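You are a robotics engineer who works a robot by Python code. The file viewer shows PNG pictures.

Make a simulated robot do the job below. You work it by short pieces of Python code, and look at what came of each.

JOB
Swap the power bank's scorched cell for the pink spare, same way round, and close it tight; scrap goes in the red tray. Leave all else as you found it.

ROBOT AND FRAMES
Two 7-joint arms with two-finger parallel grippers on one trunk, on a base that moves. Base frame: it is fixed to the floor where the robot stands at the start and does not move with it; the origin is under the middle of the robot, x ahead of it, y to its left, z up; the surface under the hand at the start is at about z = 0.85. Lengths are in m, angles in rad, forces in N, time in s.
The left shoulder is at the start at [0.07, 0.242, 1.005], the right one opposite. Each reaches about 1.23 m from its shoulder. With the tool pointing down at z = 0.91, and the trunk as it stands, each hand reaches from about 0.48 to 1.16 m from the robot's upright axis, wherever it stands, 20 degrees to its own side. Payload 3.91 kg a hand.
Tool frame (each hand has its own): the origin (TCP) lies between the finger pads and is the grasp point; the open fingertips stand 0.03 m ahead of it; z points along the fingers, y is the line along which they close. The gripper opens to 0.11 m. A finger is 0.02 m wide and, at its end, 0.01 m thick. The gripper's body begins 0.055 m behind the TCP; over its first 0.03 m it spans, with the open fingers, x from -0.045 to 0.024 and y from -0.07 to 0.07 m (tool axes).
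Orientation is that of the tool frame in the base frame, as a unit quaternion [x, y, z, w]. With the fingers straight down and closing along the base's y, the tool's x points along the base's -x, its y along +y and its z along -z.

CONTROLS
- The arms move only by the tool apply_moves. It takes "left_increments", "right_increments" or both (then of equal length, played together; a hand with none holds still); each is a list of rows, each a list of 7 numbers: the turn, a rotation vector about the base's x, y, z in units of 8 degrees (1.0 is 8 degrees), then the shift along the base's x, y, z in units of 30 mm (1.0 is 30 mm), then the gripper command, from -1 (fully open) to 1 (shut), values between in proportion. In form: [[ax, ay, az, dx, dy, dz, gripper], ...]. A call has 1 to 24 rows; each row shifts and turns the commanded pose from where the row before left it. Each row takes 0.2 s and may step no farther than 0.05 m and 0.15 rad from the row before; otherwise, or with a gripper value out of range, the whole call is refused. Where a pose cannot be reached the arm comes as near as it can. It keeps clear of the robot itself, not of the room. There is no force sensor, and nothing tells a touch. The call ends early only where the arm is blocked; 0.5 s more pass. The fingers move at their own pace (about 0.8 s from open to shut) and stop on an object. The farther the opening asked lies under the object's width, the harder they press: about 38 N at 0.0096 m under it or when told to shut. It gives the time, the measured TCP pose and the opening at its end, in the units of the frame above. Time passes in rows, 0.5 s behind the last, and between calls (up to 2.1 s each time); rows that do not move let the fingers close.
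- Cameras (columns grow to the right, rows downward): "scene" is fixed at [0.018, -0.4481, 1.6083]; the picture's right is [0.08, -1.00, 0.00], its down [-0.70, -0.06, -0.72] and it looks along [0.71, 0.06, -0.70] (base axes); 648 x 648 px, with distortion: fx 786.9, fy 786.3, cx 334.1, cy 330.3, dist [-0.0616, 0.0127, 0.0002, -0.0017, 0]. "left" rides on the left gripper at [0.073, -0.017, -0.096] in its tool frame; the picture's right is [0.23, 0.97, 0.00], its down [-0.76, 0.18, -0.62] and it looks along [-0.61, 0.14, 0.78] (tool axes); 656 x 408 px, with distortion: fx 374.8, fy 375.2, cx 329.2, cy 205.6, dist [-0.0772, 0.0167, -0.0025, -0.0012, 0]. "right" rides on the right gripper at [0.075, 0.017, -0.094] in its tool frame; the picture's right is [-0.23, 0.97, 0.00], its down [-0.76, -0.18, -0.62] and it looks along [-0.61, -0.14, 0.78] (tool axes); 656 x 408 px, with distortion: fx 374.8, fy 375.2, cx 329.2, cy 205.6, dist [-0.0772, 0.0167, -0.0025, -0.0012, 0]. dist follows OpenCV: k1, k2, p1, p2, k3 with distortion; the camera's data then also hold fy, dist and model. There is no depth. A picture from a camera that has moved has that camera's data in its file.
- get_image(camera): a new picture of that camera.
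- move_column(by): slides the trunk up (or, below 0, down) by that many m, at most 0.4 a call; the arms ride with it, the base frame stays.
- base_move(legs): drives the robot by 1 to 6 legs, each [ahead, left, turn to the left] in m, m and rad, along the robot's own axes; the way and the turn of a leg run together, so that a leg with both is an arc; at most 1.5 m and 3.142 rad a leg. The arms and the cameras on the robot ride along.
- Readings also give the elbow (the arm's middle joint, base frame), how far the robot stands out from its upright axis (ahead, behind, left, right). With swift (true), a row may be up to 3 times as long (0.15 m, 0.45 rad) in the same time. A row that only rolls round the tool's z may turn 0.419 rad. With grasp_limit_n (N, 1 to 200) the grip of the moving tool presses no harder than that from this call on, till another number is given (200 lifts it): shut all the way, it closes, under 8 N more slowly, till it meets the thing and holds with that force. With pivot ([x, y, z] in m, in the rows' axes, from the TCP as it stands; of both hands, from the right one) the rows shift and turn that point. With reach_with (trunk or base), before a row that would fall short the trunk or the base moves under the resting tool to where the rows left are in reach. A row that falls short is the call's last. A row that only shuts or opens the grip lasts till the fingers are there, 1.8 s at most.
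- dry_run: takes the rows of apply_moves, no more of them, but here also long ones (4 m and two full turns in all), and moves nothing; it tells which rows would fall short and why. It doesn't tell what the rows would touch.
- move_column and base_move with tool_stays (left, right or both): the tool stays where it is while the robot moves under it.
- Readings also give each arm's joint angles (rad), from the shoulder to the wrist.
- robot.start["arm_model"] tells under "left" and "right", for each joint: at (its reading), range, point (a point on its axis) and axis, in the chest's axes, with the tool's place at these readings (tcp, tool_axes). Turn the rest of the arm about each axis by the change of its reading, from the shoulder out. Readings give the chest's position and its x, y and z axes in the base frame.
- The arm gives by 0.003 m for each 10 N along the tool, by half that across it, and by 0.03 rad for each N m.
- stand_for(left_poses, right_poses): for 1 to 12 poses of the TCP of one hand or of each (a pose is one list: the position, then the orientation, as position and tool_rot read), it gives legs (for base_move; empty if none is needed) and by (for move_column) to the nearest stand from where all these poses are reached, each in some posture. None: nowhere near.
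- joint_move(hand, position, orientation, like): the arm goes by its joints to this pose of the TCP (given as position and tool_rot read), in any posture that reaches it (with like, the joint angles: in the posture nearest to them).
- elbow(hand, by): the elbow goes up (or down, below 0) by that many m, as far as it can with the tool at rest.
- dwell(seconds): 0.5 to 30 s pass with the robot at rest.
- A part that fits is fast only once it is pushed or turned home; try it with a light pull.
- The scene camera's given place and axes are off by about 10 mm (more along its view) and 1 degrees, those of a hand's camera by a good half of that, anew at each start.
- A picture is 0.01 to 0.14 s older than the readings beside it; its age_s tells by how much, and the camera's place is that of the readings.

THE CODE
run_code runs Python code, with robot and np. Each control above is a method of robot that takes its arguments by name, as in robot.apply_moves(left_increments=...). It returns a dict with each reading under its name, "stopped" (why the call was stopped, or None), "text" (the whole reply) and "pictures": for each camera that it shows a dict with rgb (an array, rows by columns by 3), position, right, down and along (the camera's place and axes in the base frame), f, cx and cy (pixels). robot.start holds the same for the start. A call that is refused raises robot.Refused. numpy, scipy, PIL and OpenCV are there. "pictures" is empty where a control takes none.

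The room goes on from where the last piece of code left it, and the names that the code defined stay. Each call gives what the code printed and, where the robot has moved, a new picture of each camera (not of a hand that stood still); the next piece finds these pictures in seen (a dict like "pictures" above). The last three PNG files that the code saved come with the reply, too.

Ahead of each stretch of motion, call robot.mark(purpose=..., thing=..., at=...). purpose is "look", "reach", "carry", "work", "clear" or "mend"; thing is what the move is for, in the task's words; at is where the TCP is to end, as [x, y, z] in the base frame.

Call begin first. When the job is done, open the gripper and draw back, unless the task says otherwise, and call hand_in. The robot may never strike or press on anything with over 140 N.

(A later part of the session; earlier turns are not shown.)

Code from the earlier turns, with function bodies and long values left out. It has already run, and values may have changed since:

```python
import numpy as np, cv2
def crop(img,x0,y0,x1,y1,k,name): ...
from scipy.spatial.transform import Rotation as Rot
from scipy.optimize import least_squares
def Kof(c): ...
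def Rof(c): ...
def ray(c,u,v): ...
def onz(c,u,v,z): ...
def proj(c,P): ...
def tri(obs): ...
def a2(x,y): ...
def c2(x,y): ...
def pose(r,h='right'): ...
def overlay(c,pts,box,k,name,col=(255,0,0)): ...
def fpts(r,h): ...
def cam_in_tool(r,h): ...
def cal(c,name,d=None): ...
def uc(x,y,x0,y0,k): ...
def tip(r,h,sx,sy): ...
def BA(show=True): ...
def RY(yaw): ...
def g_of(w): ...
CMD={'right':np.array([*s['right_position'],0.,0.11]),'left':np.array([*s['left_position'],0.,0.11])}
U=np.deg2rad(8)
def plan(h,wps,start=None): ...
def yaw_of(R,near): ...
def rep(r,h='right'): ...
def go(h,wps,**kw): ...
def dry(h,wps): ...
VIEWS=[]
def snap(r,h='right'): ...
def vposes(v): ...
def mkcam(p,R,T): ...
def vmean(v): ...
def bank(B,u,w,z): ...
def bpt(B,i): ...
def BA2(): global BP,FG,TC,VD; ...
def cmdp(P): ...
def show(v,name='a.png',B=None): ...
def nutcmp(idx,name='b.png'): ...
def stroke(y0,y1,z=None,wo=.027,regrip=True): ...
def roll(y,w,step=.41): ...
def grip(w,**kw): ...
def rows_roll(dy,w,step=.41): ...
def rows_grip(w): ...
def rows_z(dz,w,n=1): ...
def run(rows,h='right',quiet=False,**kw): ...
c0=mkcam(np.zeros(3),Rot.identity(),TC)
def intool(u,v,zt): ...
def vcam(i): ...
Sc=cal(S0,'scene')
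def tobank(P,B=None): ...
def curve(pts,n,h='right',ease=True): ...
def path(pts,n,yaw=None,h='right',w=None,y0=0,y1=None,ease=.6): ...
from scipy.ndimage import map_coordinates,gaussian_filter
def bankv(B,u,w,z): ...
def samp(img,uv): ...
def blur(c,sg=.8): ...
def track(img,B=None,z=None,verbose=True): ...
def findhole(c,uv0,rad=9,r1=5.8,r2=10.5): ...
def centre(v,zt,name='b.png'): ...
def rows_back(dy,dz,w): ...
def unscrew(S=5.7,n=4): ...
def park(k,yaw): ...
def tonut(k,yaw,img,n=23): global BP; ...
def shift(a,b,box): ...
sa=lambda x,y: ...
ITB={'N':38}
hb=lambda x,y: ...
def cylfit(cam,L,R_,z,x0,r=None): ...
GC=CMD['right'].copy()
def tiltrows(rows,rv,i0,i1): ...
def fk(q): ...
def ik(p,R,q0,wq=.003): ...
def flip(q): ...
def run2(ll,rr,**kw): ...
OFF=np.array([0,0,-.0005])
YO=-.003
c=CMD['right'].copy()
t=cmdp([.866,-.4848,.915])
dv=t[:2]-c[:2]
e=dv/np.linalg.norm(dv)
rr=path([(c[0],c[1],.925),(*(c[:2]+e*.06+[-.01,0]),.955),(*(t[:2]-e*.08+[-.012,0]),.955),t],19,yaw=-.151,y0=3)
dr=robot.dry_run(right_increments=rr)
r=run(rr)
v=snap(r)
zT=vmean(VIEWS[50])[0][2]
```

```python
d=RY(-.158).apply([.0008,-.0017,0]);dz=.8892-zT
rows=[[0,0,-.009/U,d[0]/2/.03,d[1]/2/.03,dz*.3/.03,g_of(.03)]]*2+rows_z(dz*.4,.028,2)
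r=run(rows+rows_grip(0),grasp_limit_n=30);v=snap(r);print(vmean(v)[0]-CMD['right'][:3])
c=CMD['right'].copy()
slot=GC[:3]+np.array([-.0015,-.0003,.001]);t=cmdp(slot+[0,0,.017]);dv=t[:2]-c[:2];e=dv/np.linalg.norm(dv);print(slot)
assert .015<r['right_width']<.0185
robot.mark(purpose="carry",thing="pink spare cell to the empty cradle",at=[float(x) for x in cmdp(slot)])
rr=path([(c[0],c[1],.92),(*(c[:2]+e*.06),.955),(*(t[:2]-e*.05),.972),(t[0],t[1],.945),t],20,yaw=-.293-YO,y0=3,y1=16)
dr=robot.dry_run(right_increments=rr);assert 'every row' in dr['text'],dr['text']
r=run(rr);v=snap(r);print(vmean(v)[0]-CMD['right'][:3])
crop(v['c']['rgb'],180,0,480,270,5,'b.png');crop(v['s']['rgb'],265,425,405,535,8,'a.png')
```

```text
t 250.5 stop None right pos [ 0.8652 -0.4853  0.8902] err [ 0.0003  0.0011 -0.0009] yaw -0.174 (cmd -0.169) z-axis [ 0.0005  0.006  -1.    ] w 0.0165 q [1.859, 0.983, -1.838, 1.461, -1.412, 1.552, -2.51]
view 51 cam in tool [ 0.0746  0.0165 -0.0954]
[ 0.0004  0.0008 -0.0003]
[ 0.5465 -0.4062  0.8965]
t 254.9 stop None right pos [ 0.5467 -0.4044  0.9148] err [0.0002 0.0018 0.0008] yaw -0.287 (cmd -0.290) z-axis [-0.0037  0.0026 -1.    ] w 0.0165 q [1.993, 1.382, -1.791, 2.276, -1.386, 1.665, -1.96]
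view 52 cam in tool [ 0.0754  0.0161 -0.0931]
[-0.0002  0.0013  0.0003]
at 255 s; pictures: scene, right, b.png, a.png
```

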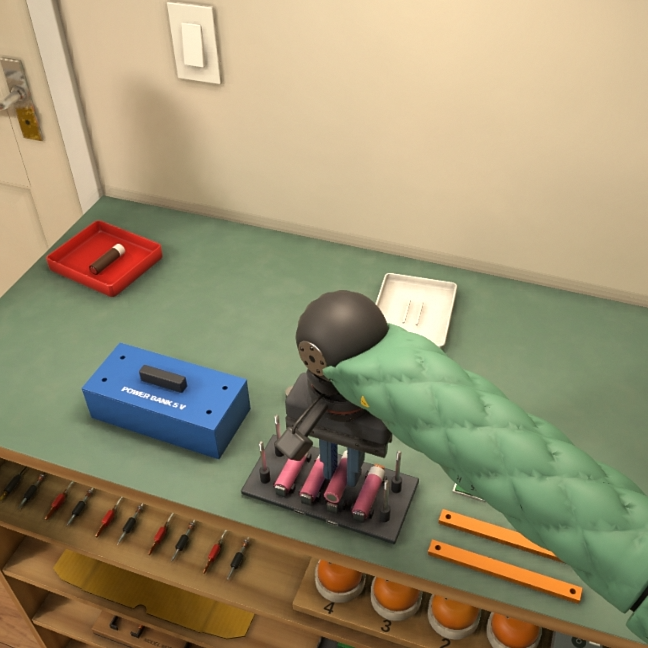

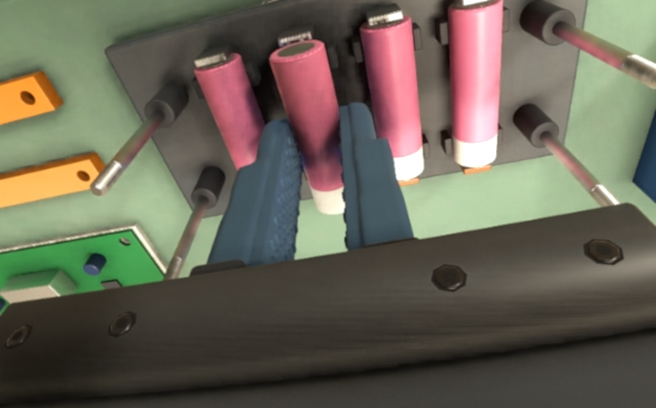

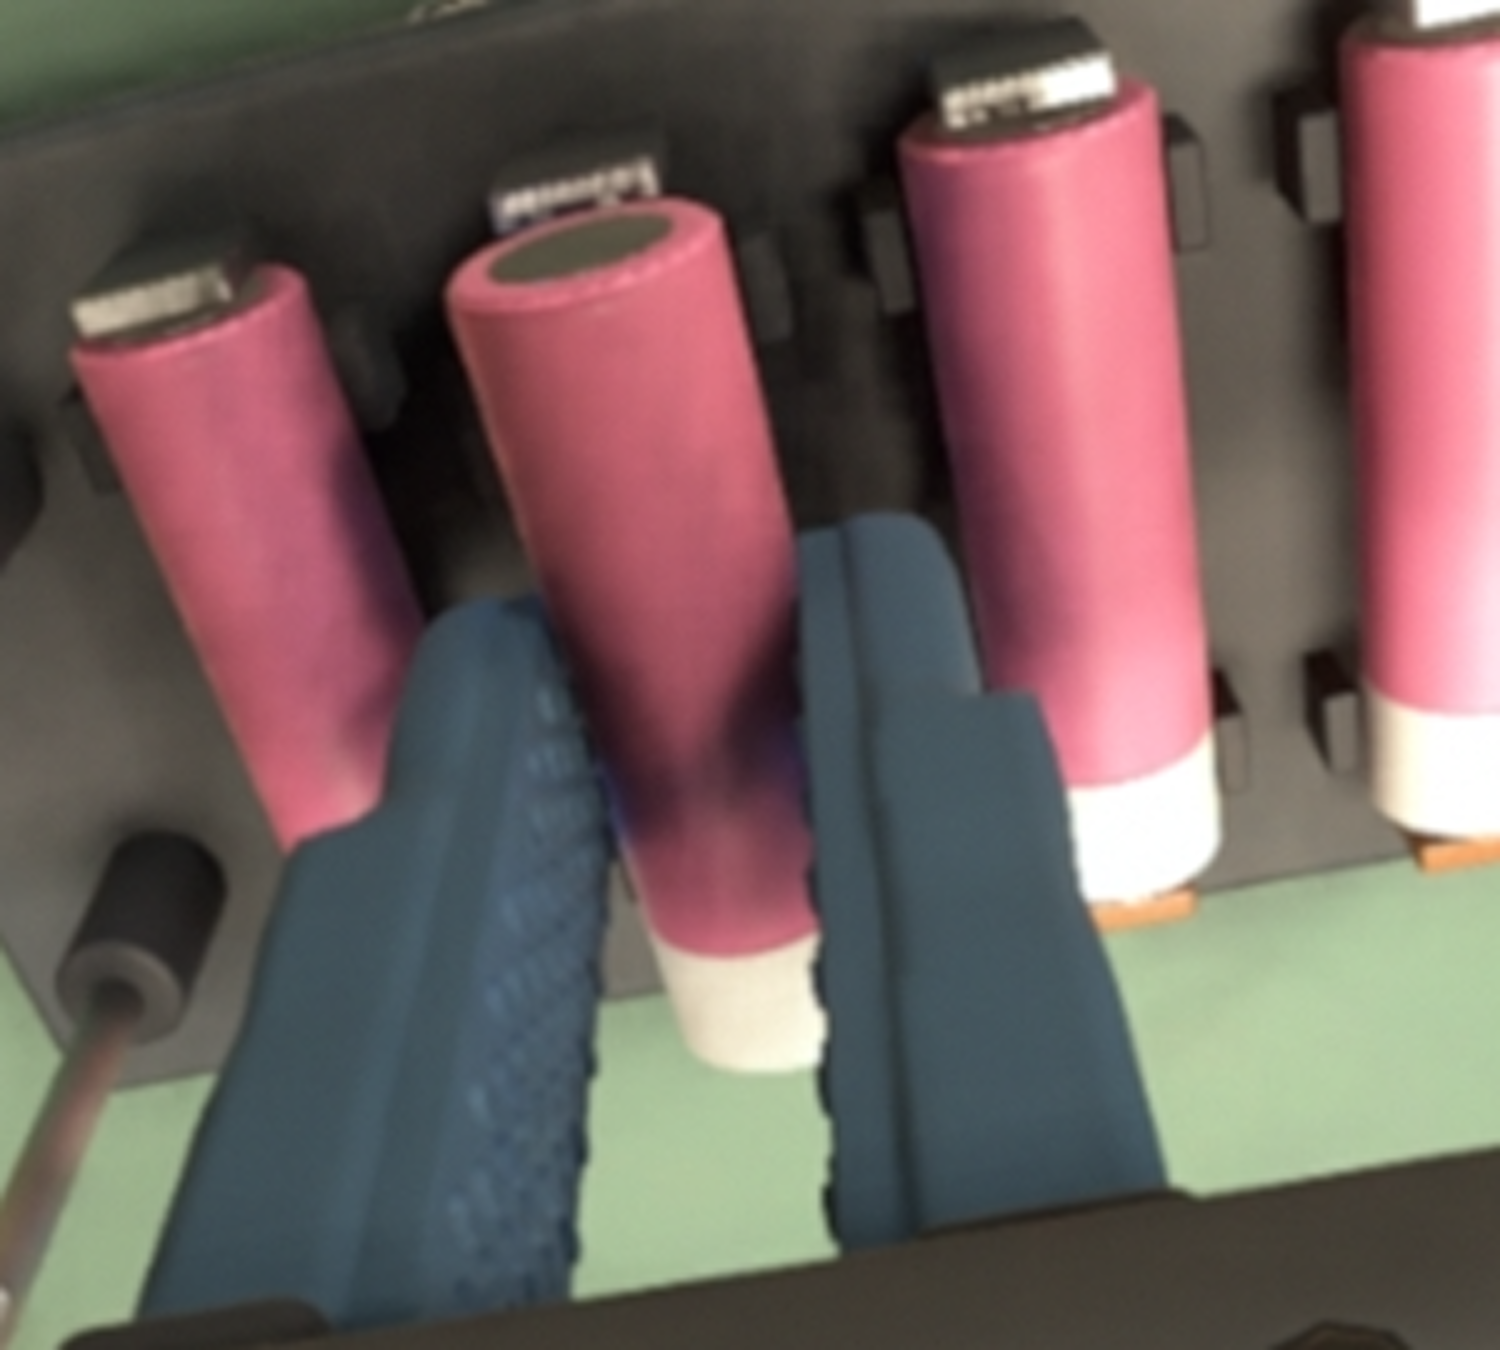

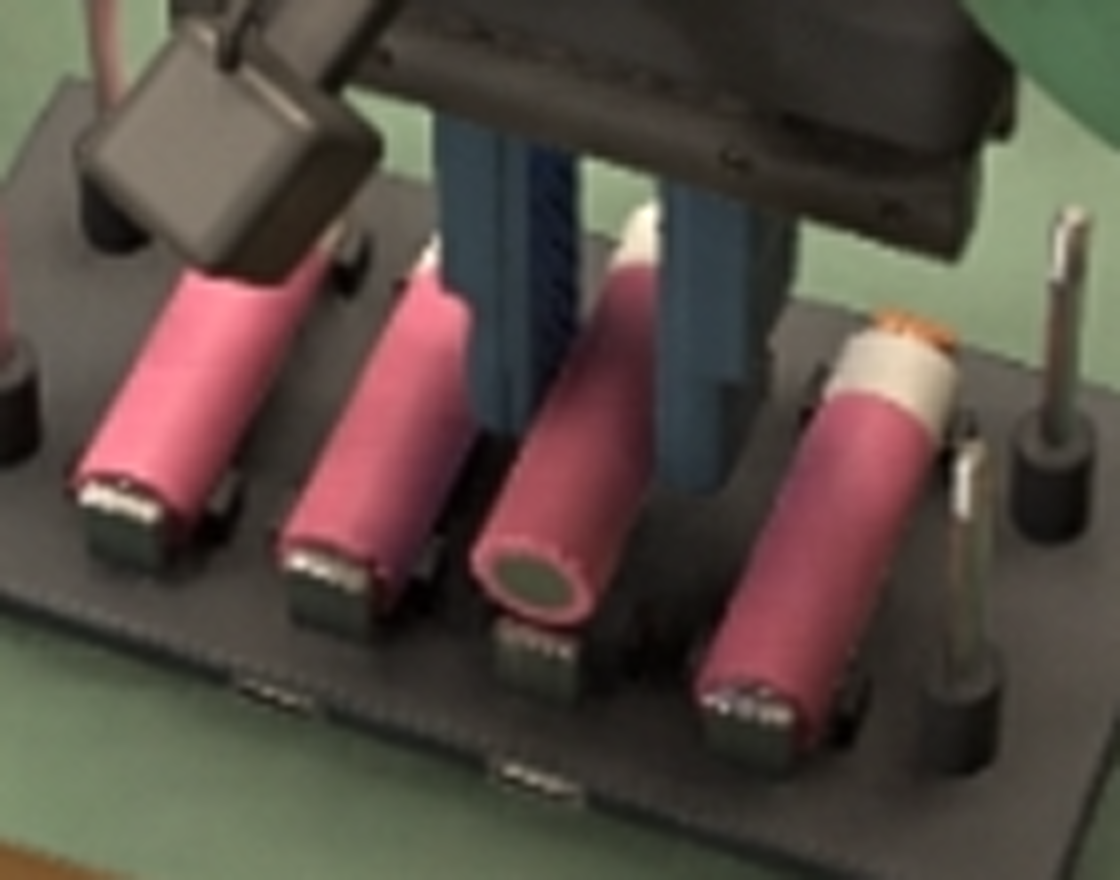

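```python
def match(A,B,uv,rad=9,srch=10):
    u,v_=int(round(uv[0])),int(round(uv[1]));k=4
    g=lambda I,r:cv2.resize(cv2.getRectSubPix(I,(2*r+1,2*r+1),(float(u),float(v_))),None,fx=k,fy=k,interpolation=cv2.INTER_CUBIC)
    m=cv2.matchTemplate(g(B,rad+srch),g(A,rad),cv2.TM_CCOEFF_NORMED);_,sc,_,loc=cv2.minMaxLoc(m)
    return np.array(uv)+np.array(loc)/k-srch,sc
def relpose(i,j,lm,srch=10,tilt=.003):
    """tool pose at view j minus that at view i, from landmarks (u,v,z) picked in view i"""
    Ci=vcam(i);p,R=vmean(VIEWS[i]);P=[];Q=[]
    for u,v_,z in lm:
        q,sc=match(VIEWS[i]['c']['rgb'],VIEWS[j]['c']['rgb'],(u,v_),srch=srch)
        if sc>.7: P.append(onz(Ci,u,v_,z));Q.append(q)
    P=np.array(P);Q=np.array(Q)
    f=lambda x:np.r_[(proj(mkcam(p+x[:3],Rot.from_rotvec(x[3:])*R,TC),P)-Q).ravel()/.3,x[3:5]/tilt]
    o=least_squares(f,np.zeros(6),x_scale=.001,loss='soft_l1');print(len(P),'marks; rel',o.x,'res',np.abs(o.fun[:-2]).mean().round(2));return o.x
lm=[(*hb(75,340),.872),(*hb(290,262),.872),(*hb(910,130),.872),(*hb(1165,80),.872),(*hb(1360,25),.872),(*hb(1220,735),.872),(*hb(1200,895),.875),(*hb(1385,690),.872),(*hb(1435,840),.875),(*hb(1330,150),.868),(*hb(125,990),.881),(*hb(175,850),.862),(107,48,.86),(100,184,.928),(562,18,.881),(546,132,.881),(27,97,.858),(84,174,.858)]
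x=relpose(46,52,lm)
print('in tool',RY(-.293).inv().apply(x[:3]))
print('cell in hand',[match(VIEWS[46]['c']['rgb'],VIEWS[52]['c']['rgb'],hb(*p))for p in[(700,1060),(700,950)]])
print([intool(*hb(*p),.0272) for p in[(583,245),(580,248)]])
relpose(46,45,lm,srch=40)
```

```text
18 marks; rel [-0.0006  0.0009  0.001   0.0015  0.0025  0.0045] res 0.34
in tool [ 0.0008  0.0007 -0.001 ]
cell in hand [(array([319.85, 211.6 ]), 0.998339831829071), (array([321.1, 189.6]), 0.9320361018180847)]
[array([0.0336, 0.0004, 0.0272]), array([0.0335, 0.0002, 0.0272])]
18 marks; rel [ 0.0004 -0.001  -0.016  -0.0002 -0.001  -0.0007] res 1.28
at 255 s; pictures: none, as the robot has not moved
```

```python
r=run([[0,0,-.005/U,.0009/.03,-.0014/.03,0,1],[0,0,0,0,0,-.0005/.03,1]]+rows_z(-.009,0,4));v=snap(r);print(vmean(v)[0]-CMD['right'][:3])
x=relpose(46,len(VIEWS)-1,lm,srch=30)
crop(v['c']['rgb'],180,0,480,270,5,'b.png')
```

```text
t 256.3 stop None right pos [ 0.5466 -0.4055  0.906 ] err [-0.0008  0.0021  0.0015] yaw -0.295 (cmd -0.295) z-axis [ 0.0006  0.004  -1.    ] w 0.0165 q [1.977, 1.389, -1.794, 2.279, -1.408, 1.649, -1.957]
view 53 cam in tool [ 0.0744  0.016  -0.0912]
[-0.0006  0.0016  0.0001]
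18 marks; rel [ 0.0005 -0.0009 -0.0086  0.0025 -0.0053 -0.0042] res 0.9
at 256 s; pictures: scene, right, b.png
```

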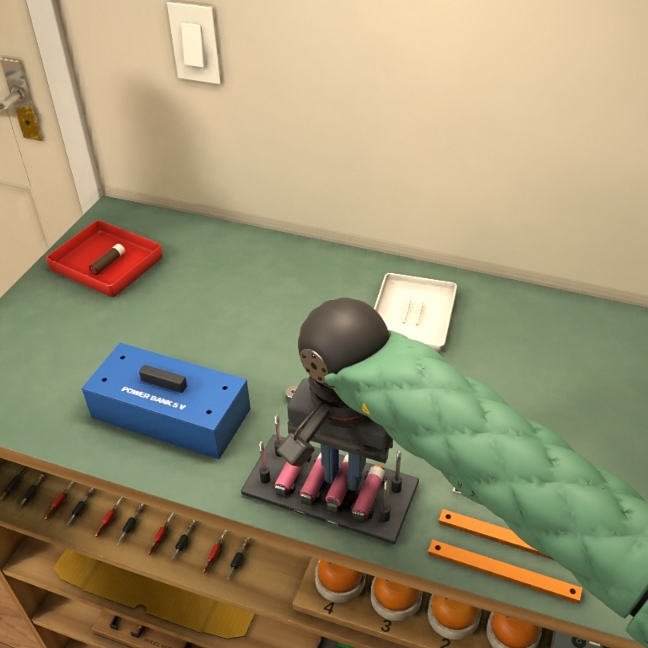

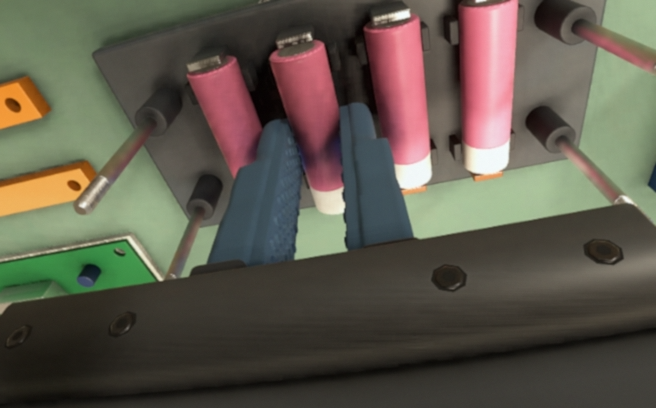

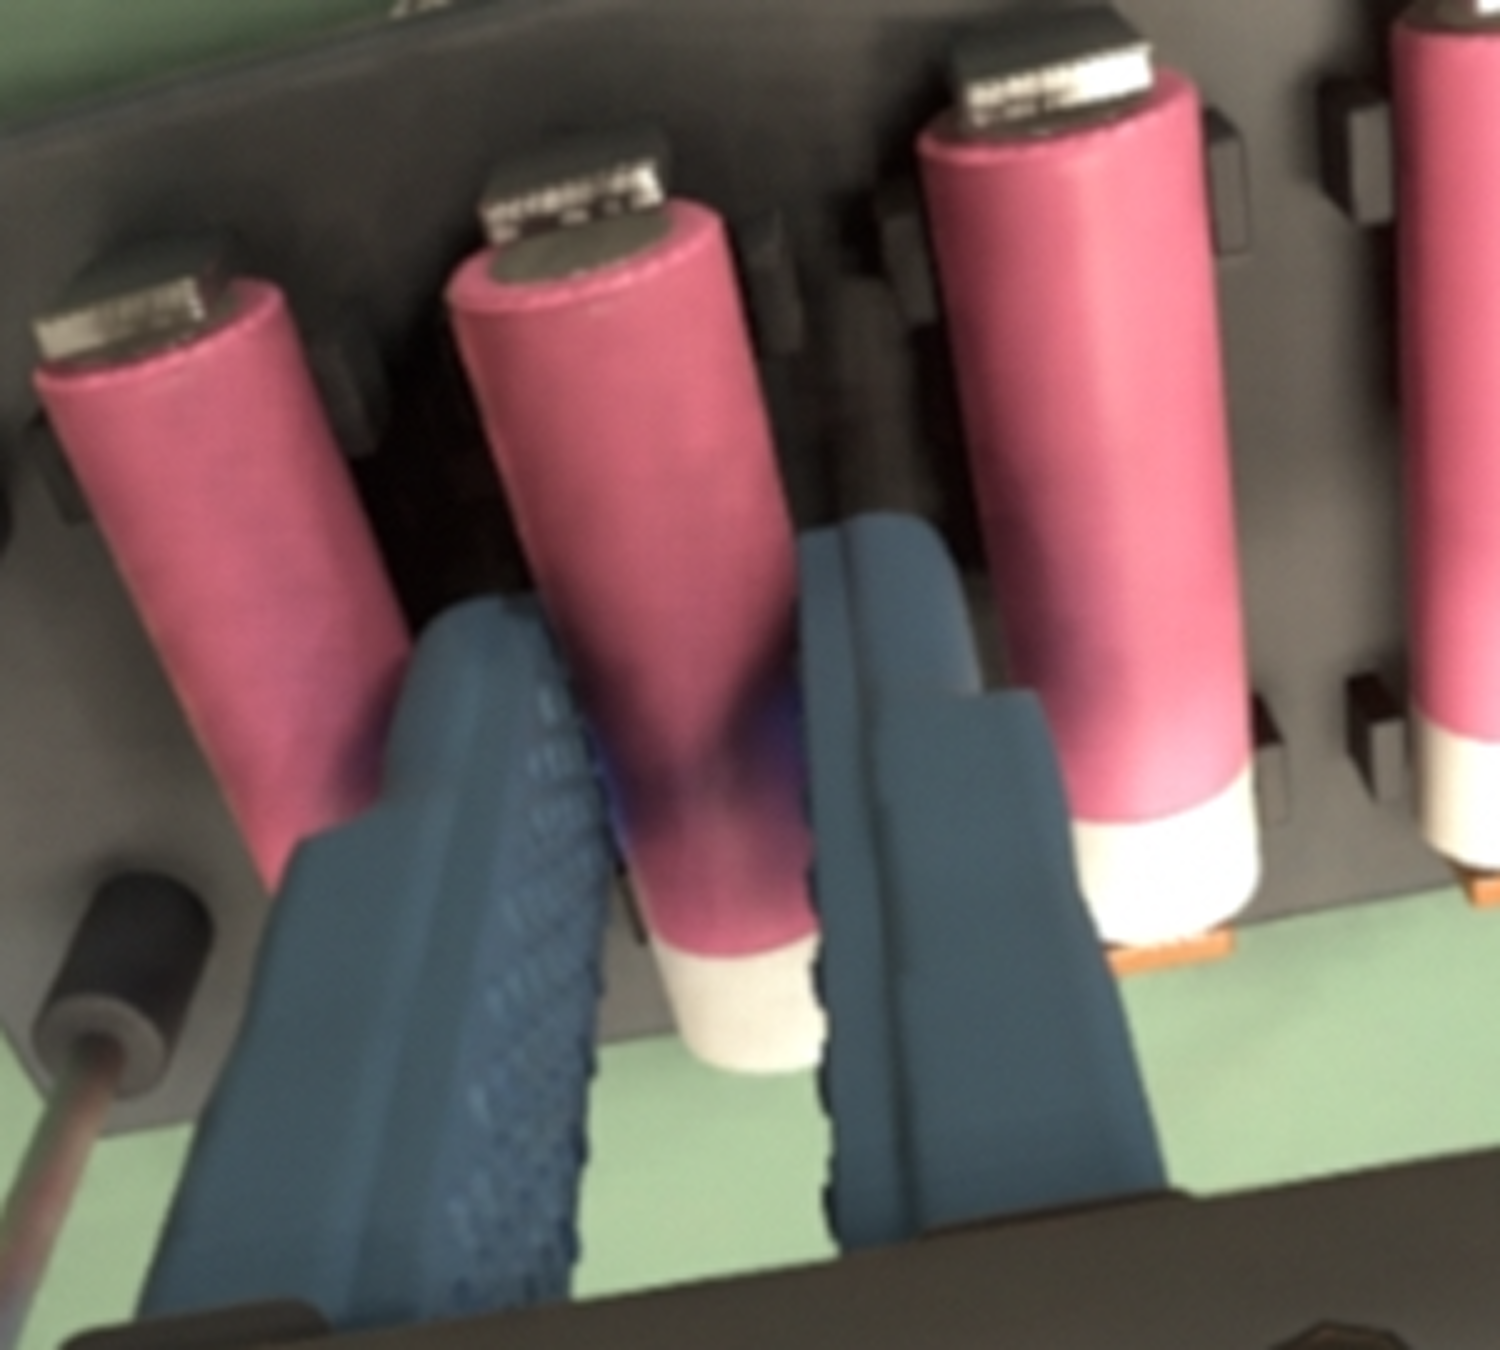

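```python
robot.mark(purpose="work",thing="press pink spare cell into its cradle",at=[float(CMD['right'][0]),float(CMD['right'][1]),.896])
r=run(rows_z(-.0095,0,4));v=snap(r);print(vmean(v)[0]-CMD['right'][:3])
lm45=[(u,v_,z) for (u,v_),z in[(hb(15,410),.872),(hb(255,315),.872),(hb(940,175),.872),(hb(1220,110),.872),(hb(1440,55),.872),(hb(1272,830),.872),(hb(1250,1000),.875),(hb(1450,775),.872),(hb(1405,190),.868),(hb(80,1095),.881),((86,58),.86),((70,222),.928),((583,22),.881),((567,145),.881),((6,111),.858),((68,194),.858)]]
x=relpose(45,len(VIEWS)-1,lm45)
crop(v['c']['rgb'],180,0,480,270,5,'b.png')
```

```text
t 257.4 stop None right pos [ 0.5468 -0.4064  0.8965] err [-0.0006  0.0012  0.0015] yaw -0.295 (cmd -0.295) z-axis [ 0.0006  0.004  -1.    ] w 0.0165 q [1.963, 1.391, -1.798, 2.279, -1.419, 1.639, -1.96]
view 54 cam in tool [ 0.0737  0.0174 -0.0948]
[0.     0.0012 0.0018]
16 marks; rel [ 0.0006 -0.0002 -0.0005  0.0023 -0.0031 -0.0037] res 0.51
at 257 s; pictures: scene, right, b.png
```

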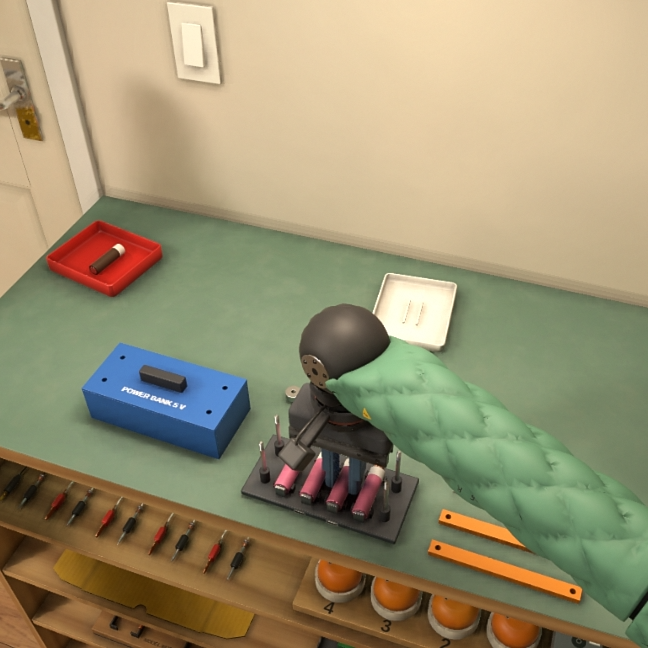

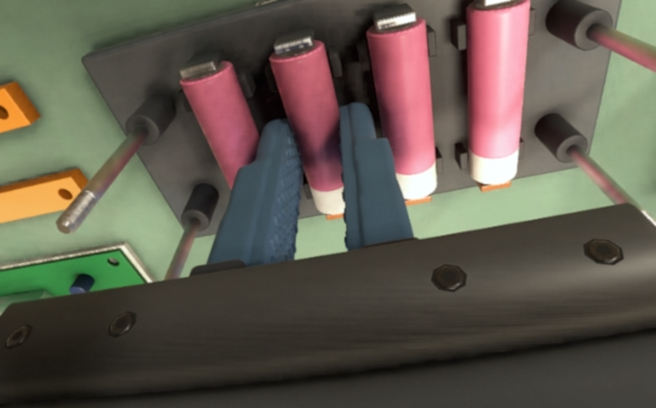

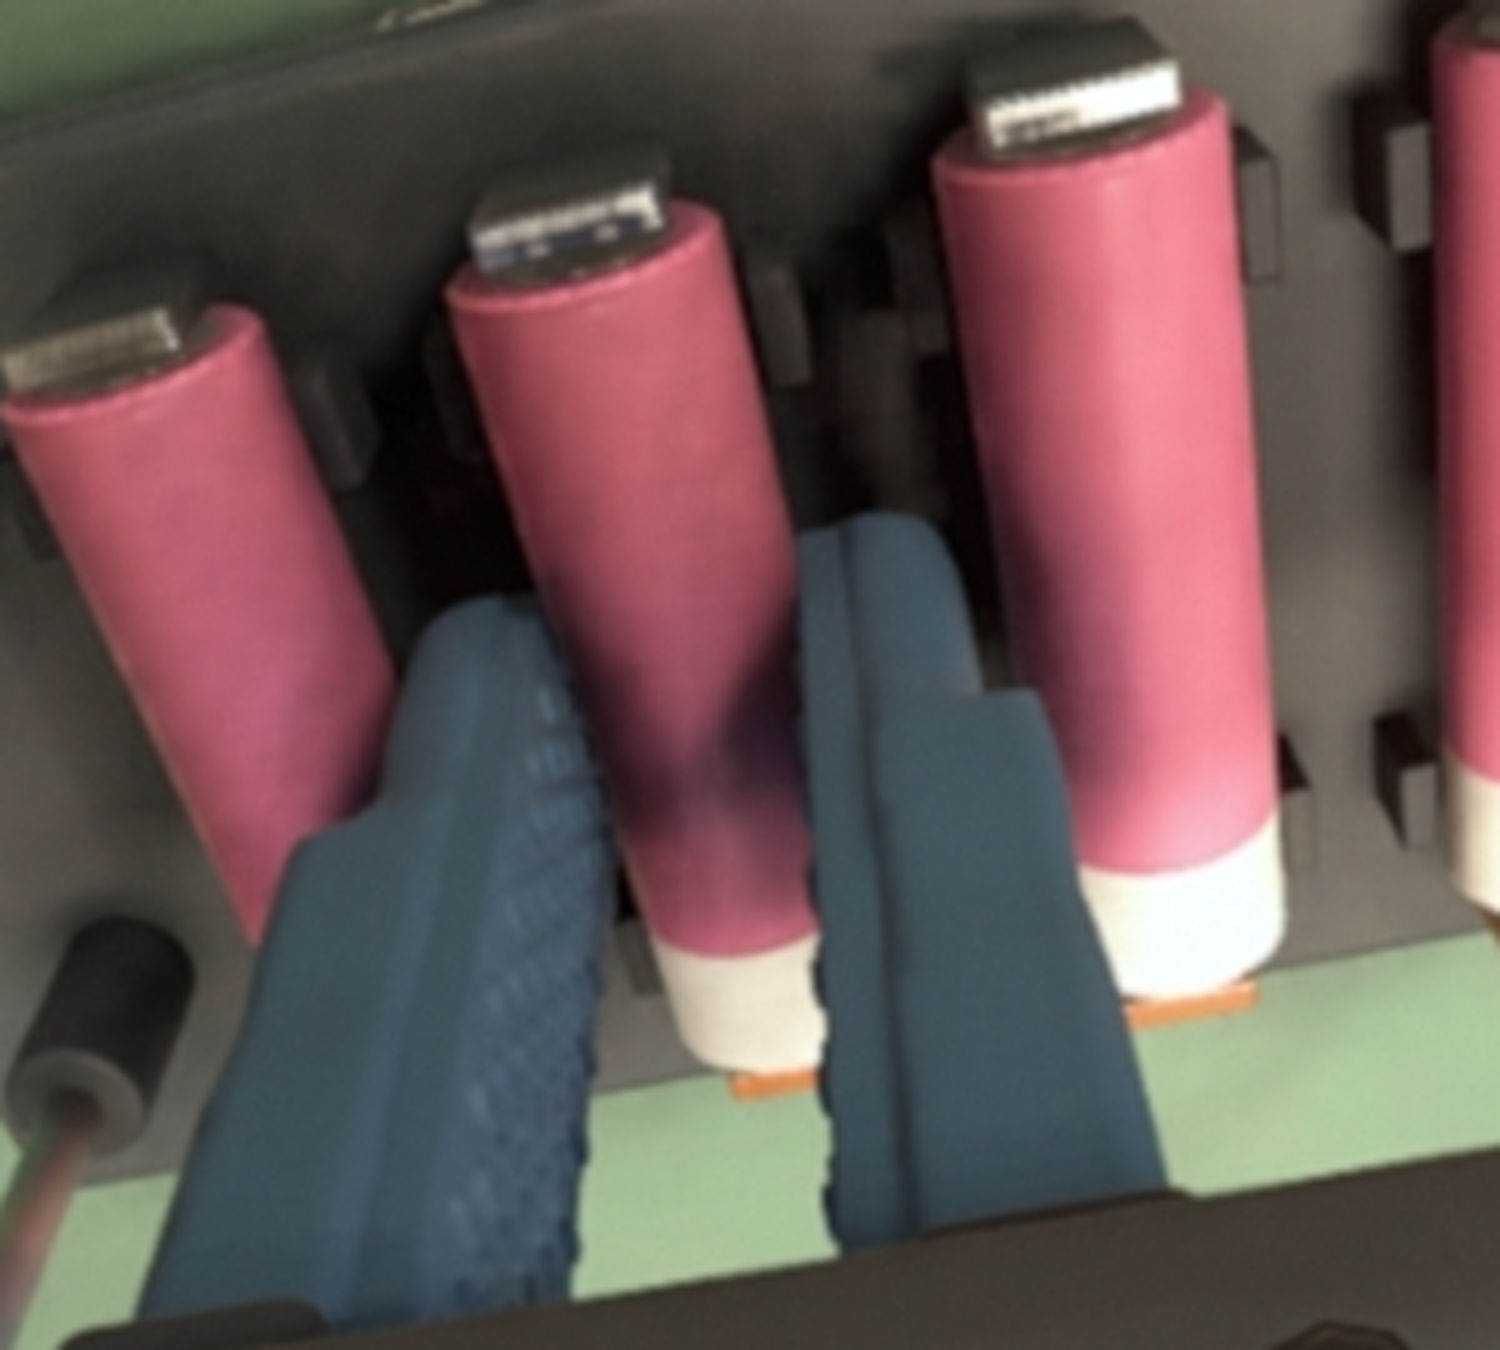

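```python
c=CMD['right'].copy()
robot.mark(purpose="clear",thing="pink spare cell",at=[float(c[0]),float(c[1]),.95])
r=run(rows_grip(.021),quiet=True)
OFF=np.array([-.0002,.0008,.0002]);YO=0.
pF,RF=vmean(VIEWS[ITB['F']]);print(pF)
t=cmdp([pF[0],pF[1],.883]);dv=t[:2]-c[:2];e=dv/np.linalg.norm(dv)
robot.mark(purpose="reach",thing="far orange clamp bar",at=[float(x) for x in t])
rr=rows_z(.018,.021,3)
r=run(rr,quiet=True)
rr=path([(c[0],c[1],.95),(*(c[:2]+e*.04),.978),(*(t[:2]-e*.06),.972),(t[0],t[1],.915),t],17,yaw=-1.870,y0=2,y1=14,w=[(.2,.021),(.6,.026),(1,.026)],ease=.4)
dr=robot.dry_run(right_increments=rr);assert 'every row' in dr['text'],dr['text']
r=run(rr);v=snap(r);print(vmean(v)[0]-CMD['right'][:3])
crop(v['s']['rgb'],225,385,435,555,6,'a.png');crop(v['c']['rgb'],180,0,480,270,4,'b.png')
```

```text
[ 0.4959 -0.5978  0.883 ]
t 263.2 stop None right pos [ 0.4942 -0.5973  0.8844] err [-0.0019  0.0013  0.0016] yaw -1.867 (cmd -1.870) z-axis [-0.0044 -0.0008 -1.    ] w 0.025 q [2.035, 1.719, -1.829, 2.173, -1.517, 1.772, -0.806]
view 55 cam in tool [ 0.073   0.0178 -0.0932]
[-0.0018  0.0003  0.0011]
at 263 s; pictures: scene, right, a.png, b.png
```

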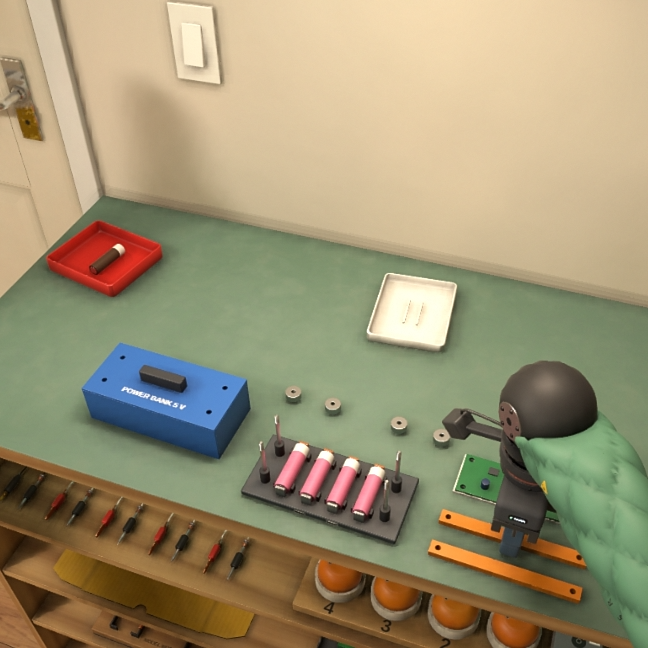

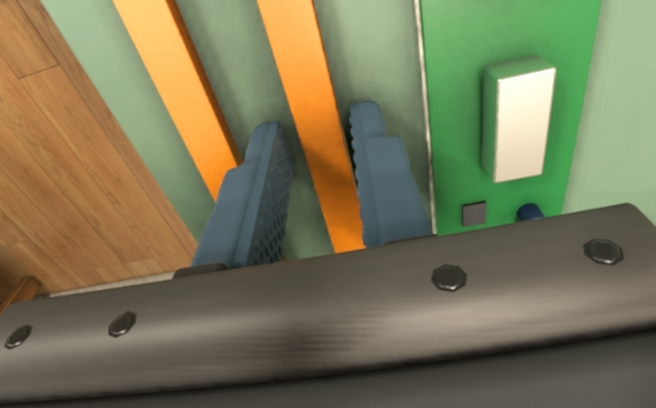

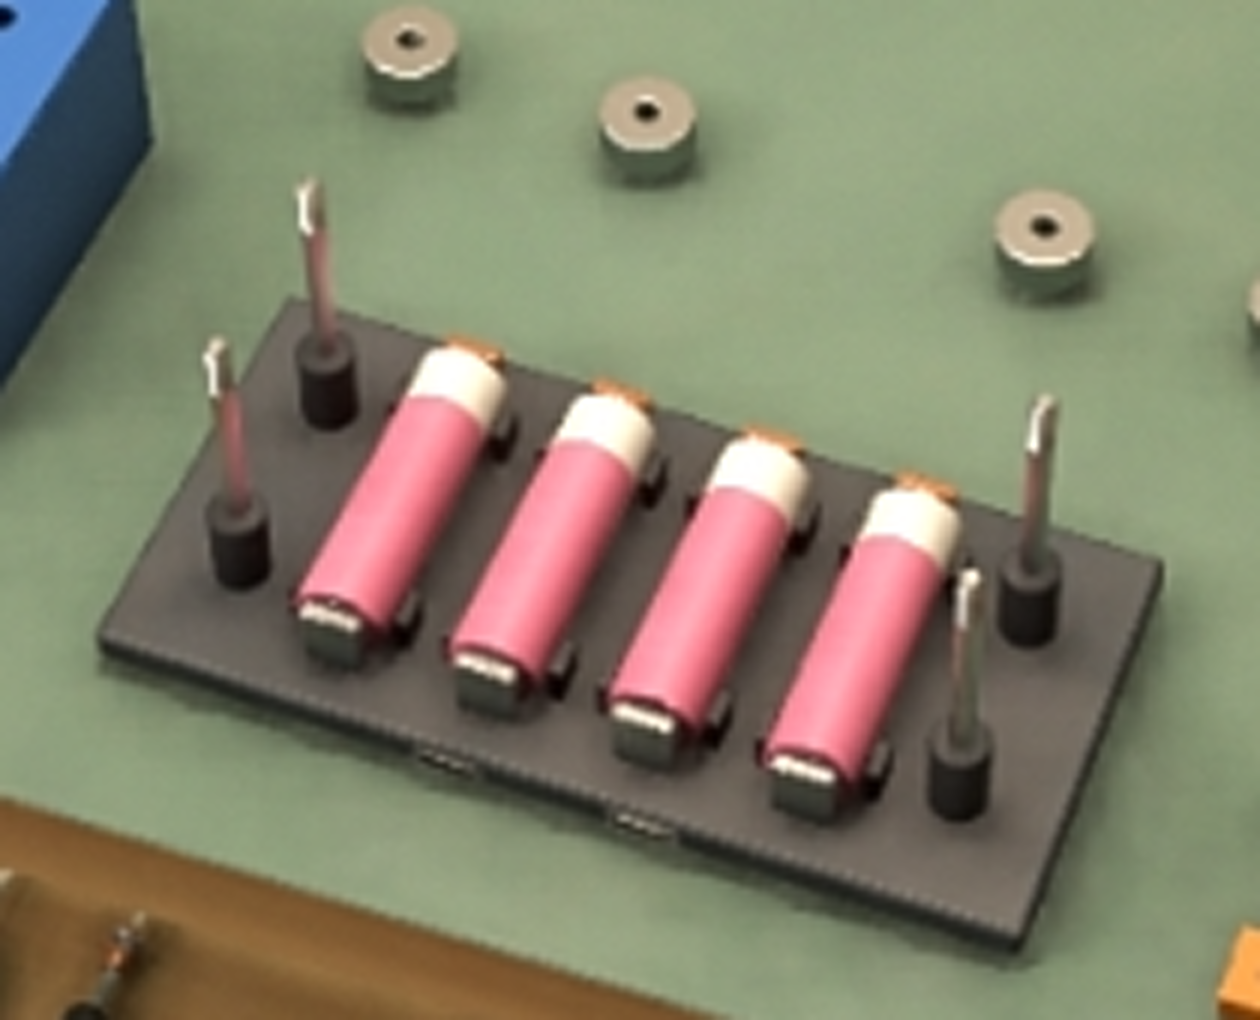

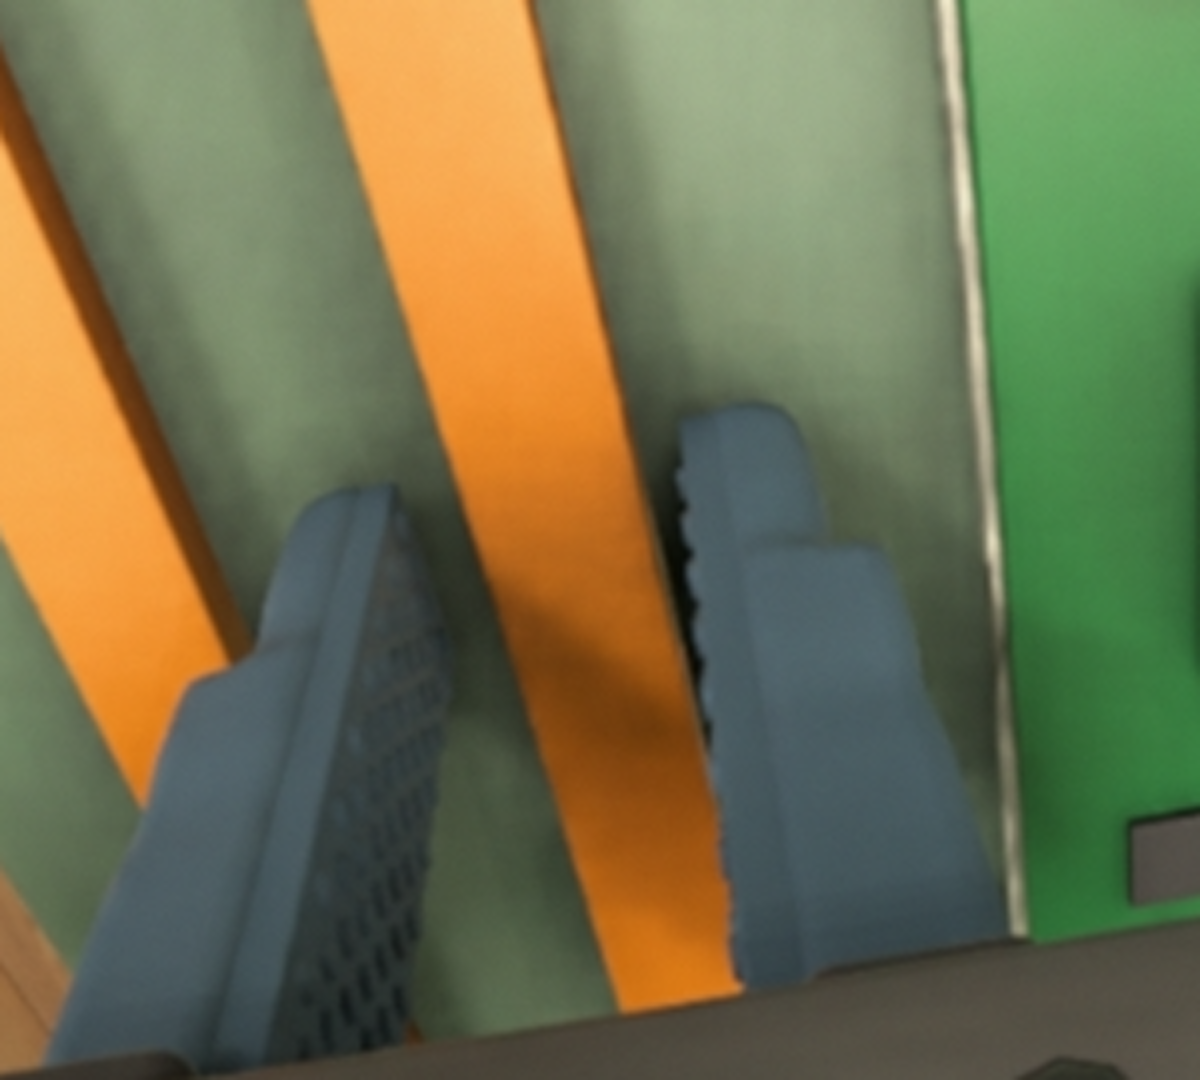

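```python
def feats(i,zfun,mask=None,n=30):
    g=cv2.cvtColor(VIEWS[i]['c']['rgb'],cv2.COLOR_RGB2GRAY);m=np.zeros_like(g)
    for x0,y0,x1,y1 in mask: m[y0:y1,x0:x1]=255
    F=cv2.goodFeaturesToTrack(g,n,.03,10,mask=m,blockSize=5)[:,0];return [(u,v_,zfun(u,v_)) for u,v_ in F]
lmb=[(497,82,.8685),(552,68,.8685),(541,174,.8685),(493,181,.8685),(461,205,.8555),(484,201,.8555),(484,221,.8555),(462,225,.8555),(525,206,.86),(485,67,.855)]
x=relpose(55,42,lmb,tilt=.001)
def corr(x,w,k=1.): return [[0,0,k*x[5]/U,*(k*x[:3]/.03),g_of(w)]]
print(vmean(VIEWS[42])[0]-vmean(VIEWS[55])[0])
hb4=lambda x,y:uc(x,y,180,0,4)
for nm,pts in(('near',[(306,0),(463,500),(620,1012)]),('far',[(530,0),(640,480),(700,730)])):
    E=np.array([intool(*hb4(*p),.8838-.8572) for p in pts]);print(nm,np.polyfit(E[:,0],E[:,1],1))
```

```text
10 marks; rel [ 0.0009  0.0005  0.0007 -0.0003 -0.     -0.0004] res 0.47
[ 0.0016  0.0005 -0.0009]
near [ 0.0017 -0.0073]
far [-0.0008  0.009 ]
at 263 s; pictures: none, as the robot has not moved
```

```python
r=run([[0,0,0,.001/.03,.0003/.03,-.0003/.03,g_of(.022)]]+rows_grip(0),grasp_limit_n=25);v=snap(r)
p41=np.mean([vmean(VIEWS[40])[0]+[0,0,.052],vmean(VIEWS[41])[0]],0);print(p41)
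c=CMD['right'].copy();t=cmdp(p41+[0,0,.001]);dv=t[:2]-c[:2];e=dv/np.linalg.norm(dv)
robot.mark(purpose="carry",thing="far orange clamp bar onto its studs",at=[float(t[0]),float(t[1]),.9135])
rr=path([(c[0],c[1],.935),(*(c[:2]+e*.028),.978),(*(t[:2]-e*.025),.981),t],17)
dr=robot.dry_run(right_increments=rr);assert 'every row' in dr['text'],dr['text']
r=run(rr);v=snap(r);print(vmean(v)[0]-CMD['right'][:3])
def holes(view,guess):
    I=gaussian_filter(view['s']['rgb'].astype(float)[...,:2].mean(2),.5);out=[]
    for g in guess:
        u,v_=int(round(g[0])),int(round(g[1]));W=gaussian_filter(I,1.3)[v_-3:v_+4,u-3:u+4];j,i=np.unravel_index(W.argmin(),W.shape);u+=i-3;v_+=j-3
        W=I[v_-4:v_+5,u-4:u+5];yy,xx=np.mgrid[-4:5,-4:5];m=(xx**2+(yy*1.25)**2<=15)
        w=np.clip((np.median(W[(xx**2+(yy*1.25)**2>=11)&(xx**2+(yy*1.25)**2<=20)])*.85-W),0,None)*m;out.append([u+(w*xx).sum()/w.sum(),v_+(w*yy).sum()/w.sum()])
    return np.array(out)
h0=holes(VIEWS[41],[sa(309,146),sa(1049,365)]);h1=holes(v,h0);print(h0,h1-h0)
crop(v['s']['rgb'],225,385,435,555,6,'a.png')
lm41=[(494,111,.863),(491,184,.863),(472,222,.854),(341,40,.875),(352,98,.875),(203,68,.875),(228,123,.875),(178,8,.875),(222,42,.868),(245,98,.868),(322,25,.87),(317,208,.86)]
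x=relpose(41,len(VIEWS)-1,lm41,tilt=.002)
```

```text
t 264.1 stop None right pos [ 0.4961 -0.5975  0.8833] err [-0.001   0.0008  0.0008] yaw -1.869 (cmd -1.870) z-axis [ 0.0032  0.0024 -1.    ] w 0.0152 q [2.033, 1.717, -1.829, 2.171, -1.517, 1.763, -0.806]
view 56 cam in tool [ 0.075   0.0181 -0.0932]
[ 0.5719 -0.3967  0.9649]
t 267.9 stop None right pos [ 0.5729 -0.3953  0.9648] err [ 0.0008  0.0022 -0.0009] yaw -1.867 (cmd -1.870) z-axis [ 0.  0. -1.] w 0.0152 q [2.089, 1.311, -1.803, 2.199, -1.312, 1.707, -0.382]
view 57 cam in tool [ 0.0734  0.018  -0.0946]
[ 0.001   0.0012 -0.0006]
[[276.0208 408.7147]
 [399.3504 445.371 ]] [[ 0.3722 -0.8292]
 [ 0.0993 -0.814 ]]
10 marks; rel [ 0.0011  0.0004 -0.0001  0.0004 -0.0011  0.0014] res 1.16
at 268 s; pictures: scene, right, a.png
```

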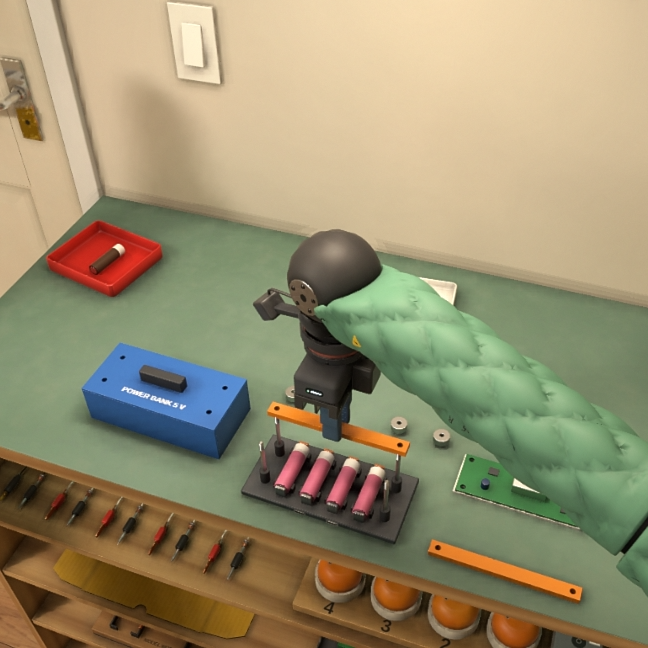

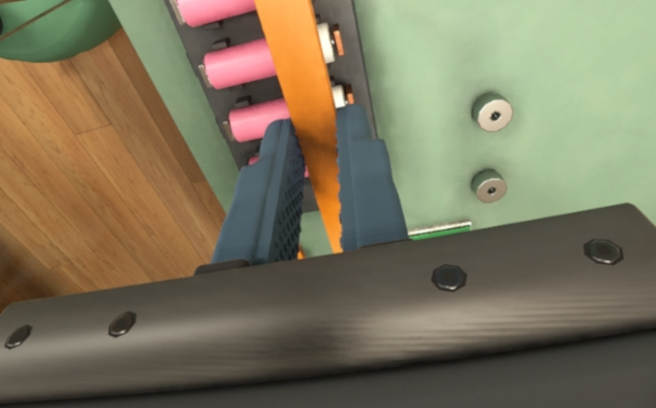

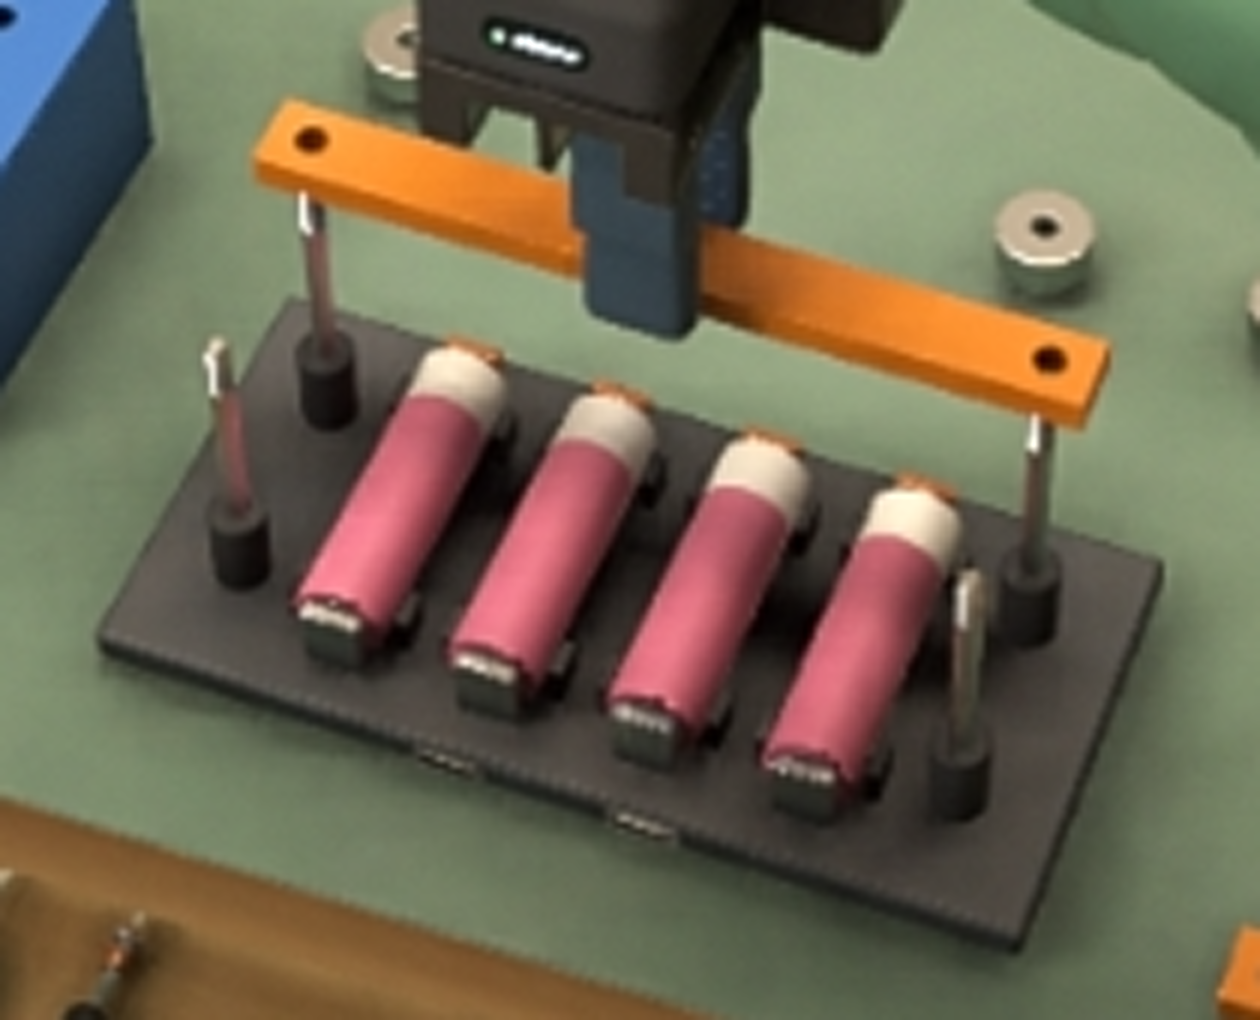

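```python
STUDPX={'NL':sa(218,345),'FL':sa(310,184),'FR':sa(1045,401),'NR':sa(971,576)}
STUD={k:onz(Sc,*p,.9296) for k,p in STUDPX.items()}
for k in STUD: print(k,STUD[k],tobank(STUD[k]))
hs=holes(VIEWS[34],[sa(323,323),sa(1034,543)])
print('ref',[tobank(onz(Sc,*p,.8882+.052)) for p in h0]);print('now',[tobank(onz(Sc,*p,.8882+.052)) for p in h1])
crop(VIEWS[55]['s']['rgb'],255,405,295,455,20,'a.png');crop(VIEWS[55]['s']['rgb'],375,445,415,495,20,'b.png')
```

```text
NL [ 0.5518 -0.3142  0.9296] [ 0.0734 -0.0212  0.9296]
FL [ 0.5921 -0.3261  0.9296] [0.0738 0.0208 0.9296]
FR [ 0.5496 -0.4675  0.9296] [-0.0738  0.0215  0.9296]
NR [ 0.5095 -0.4552  0.9296] [-0.0738 -0.0204  0.9296]
ref [array([0.0737, 0.0215, 0.9402]), array([-0.0739,  0.0216,  0.9402])]
now [array([0.0739, 0.0228, 0.9402]), array([-0.0737,  0.0227,  0.9402])]
at 268 s; pictures: a.png, b.png
```

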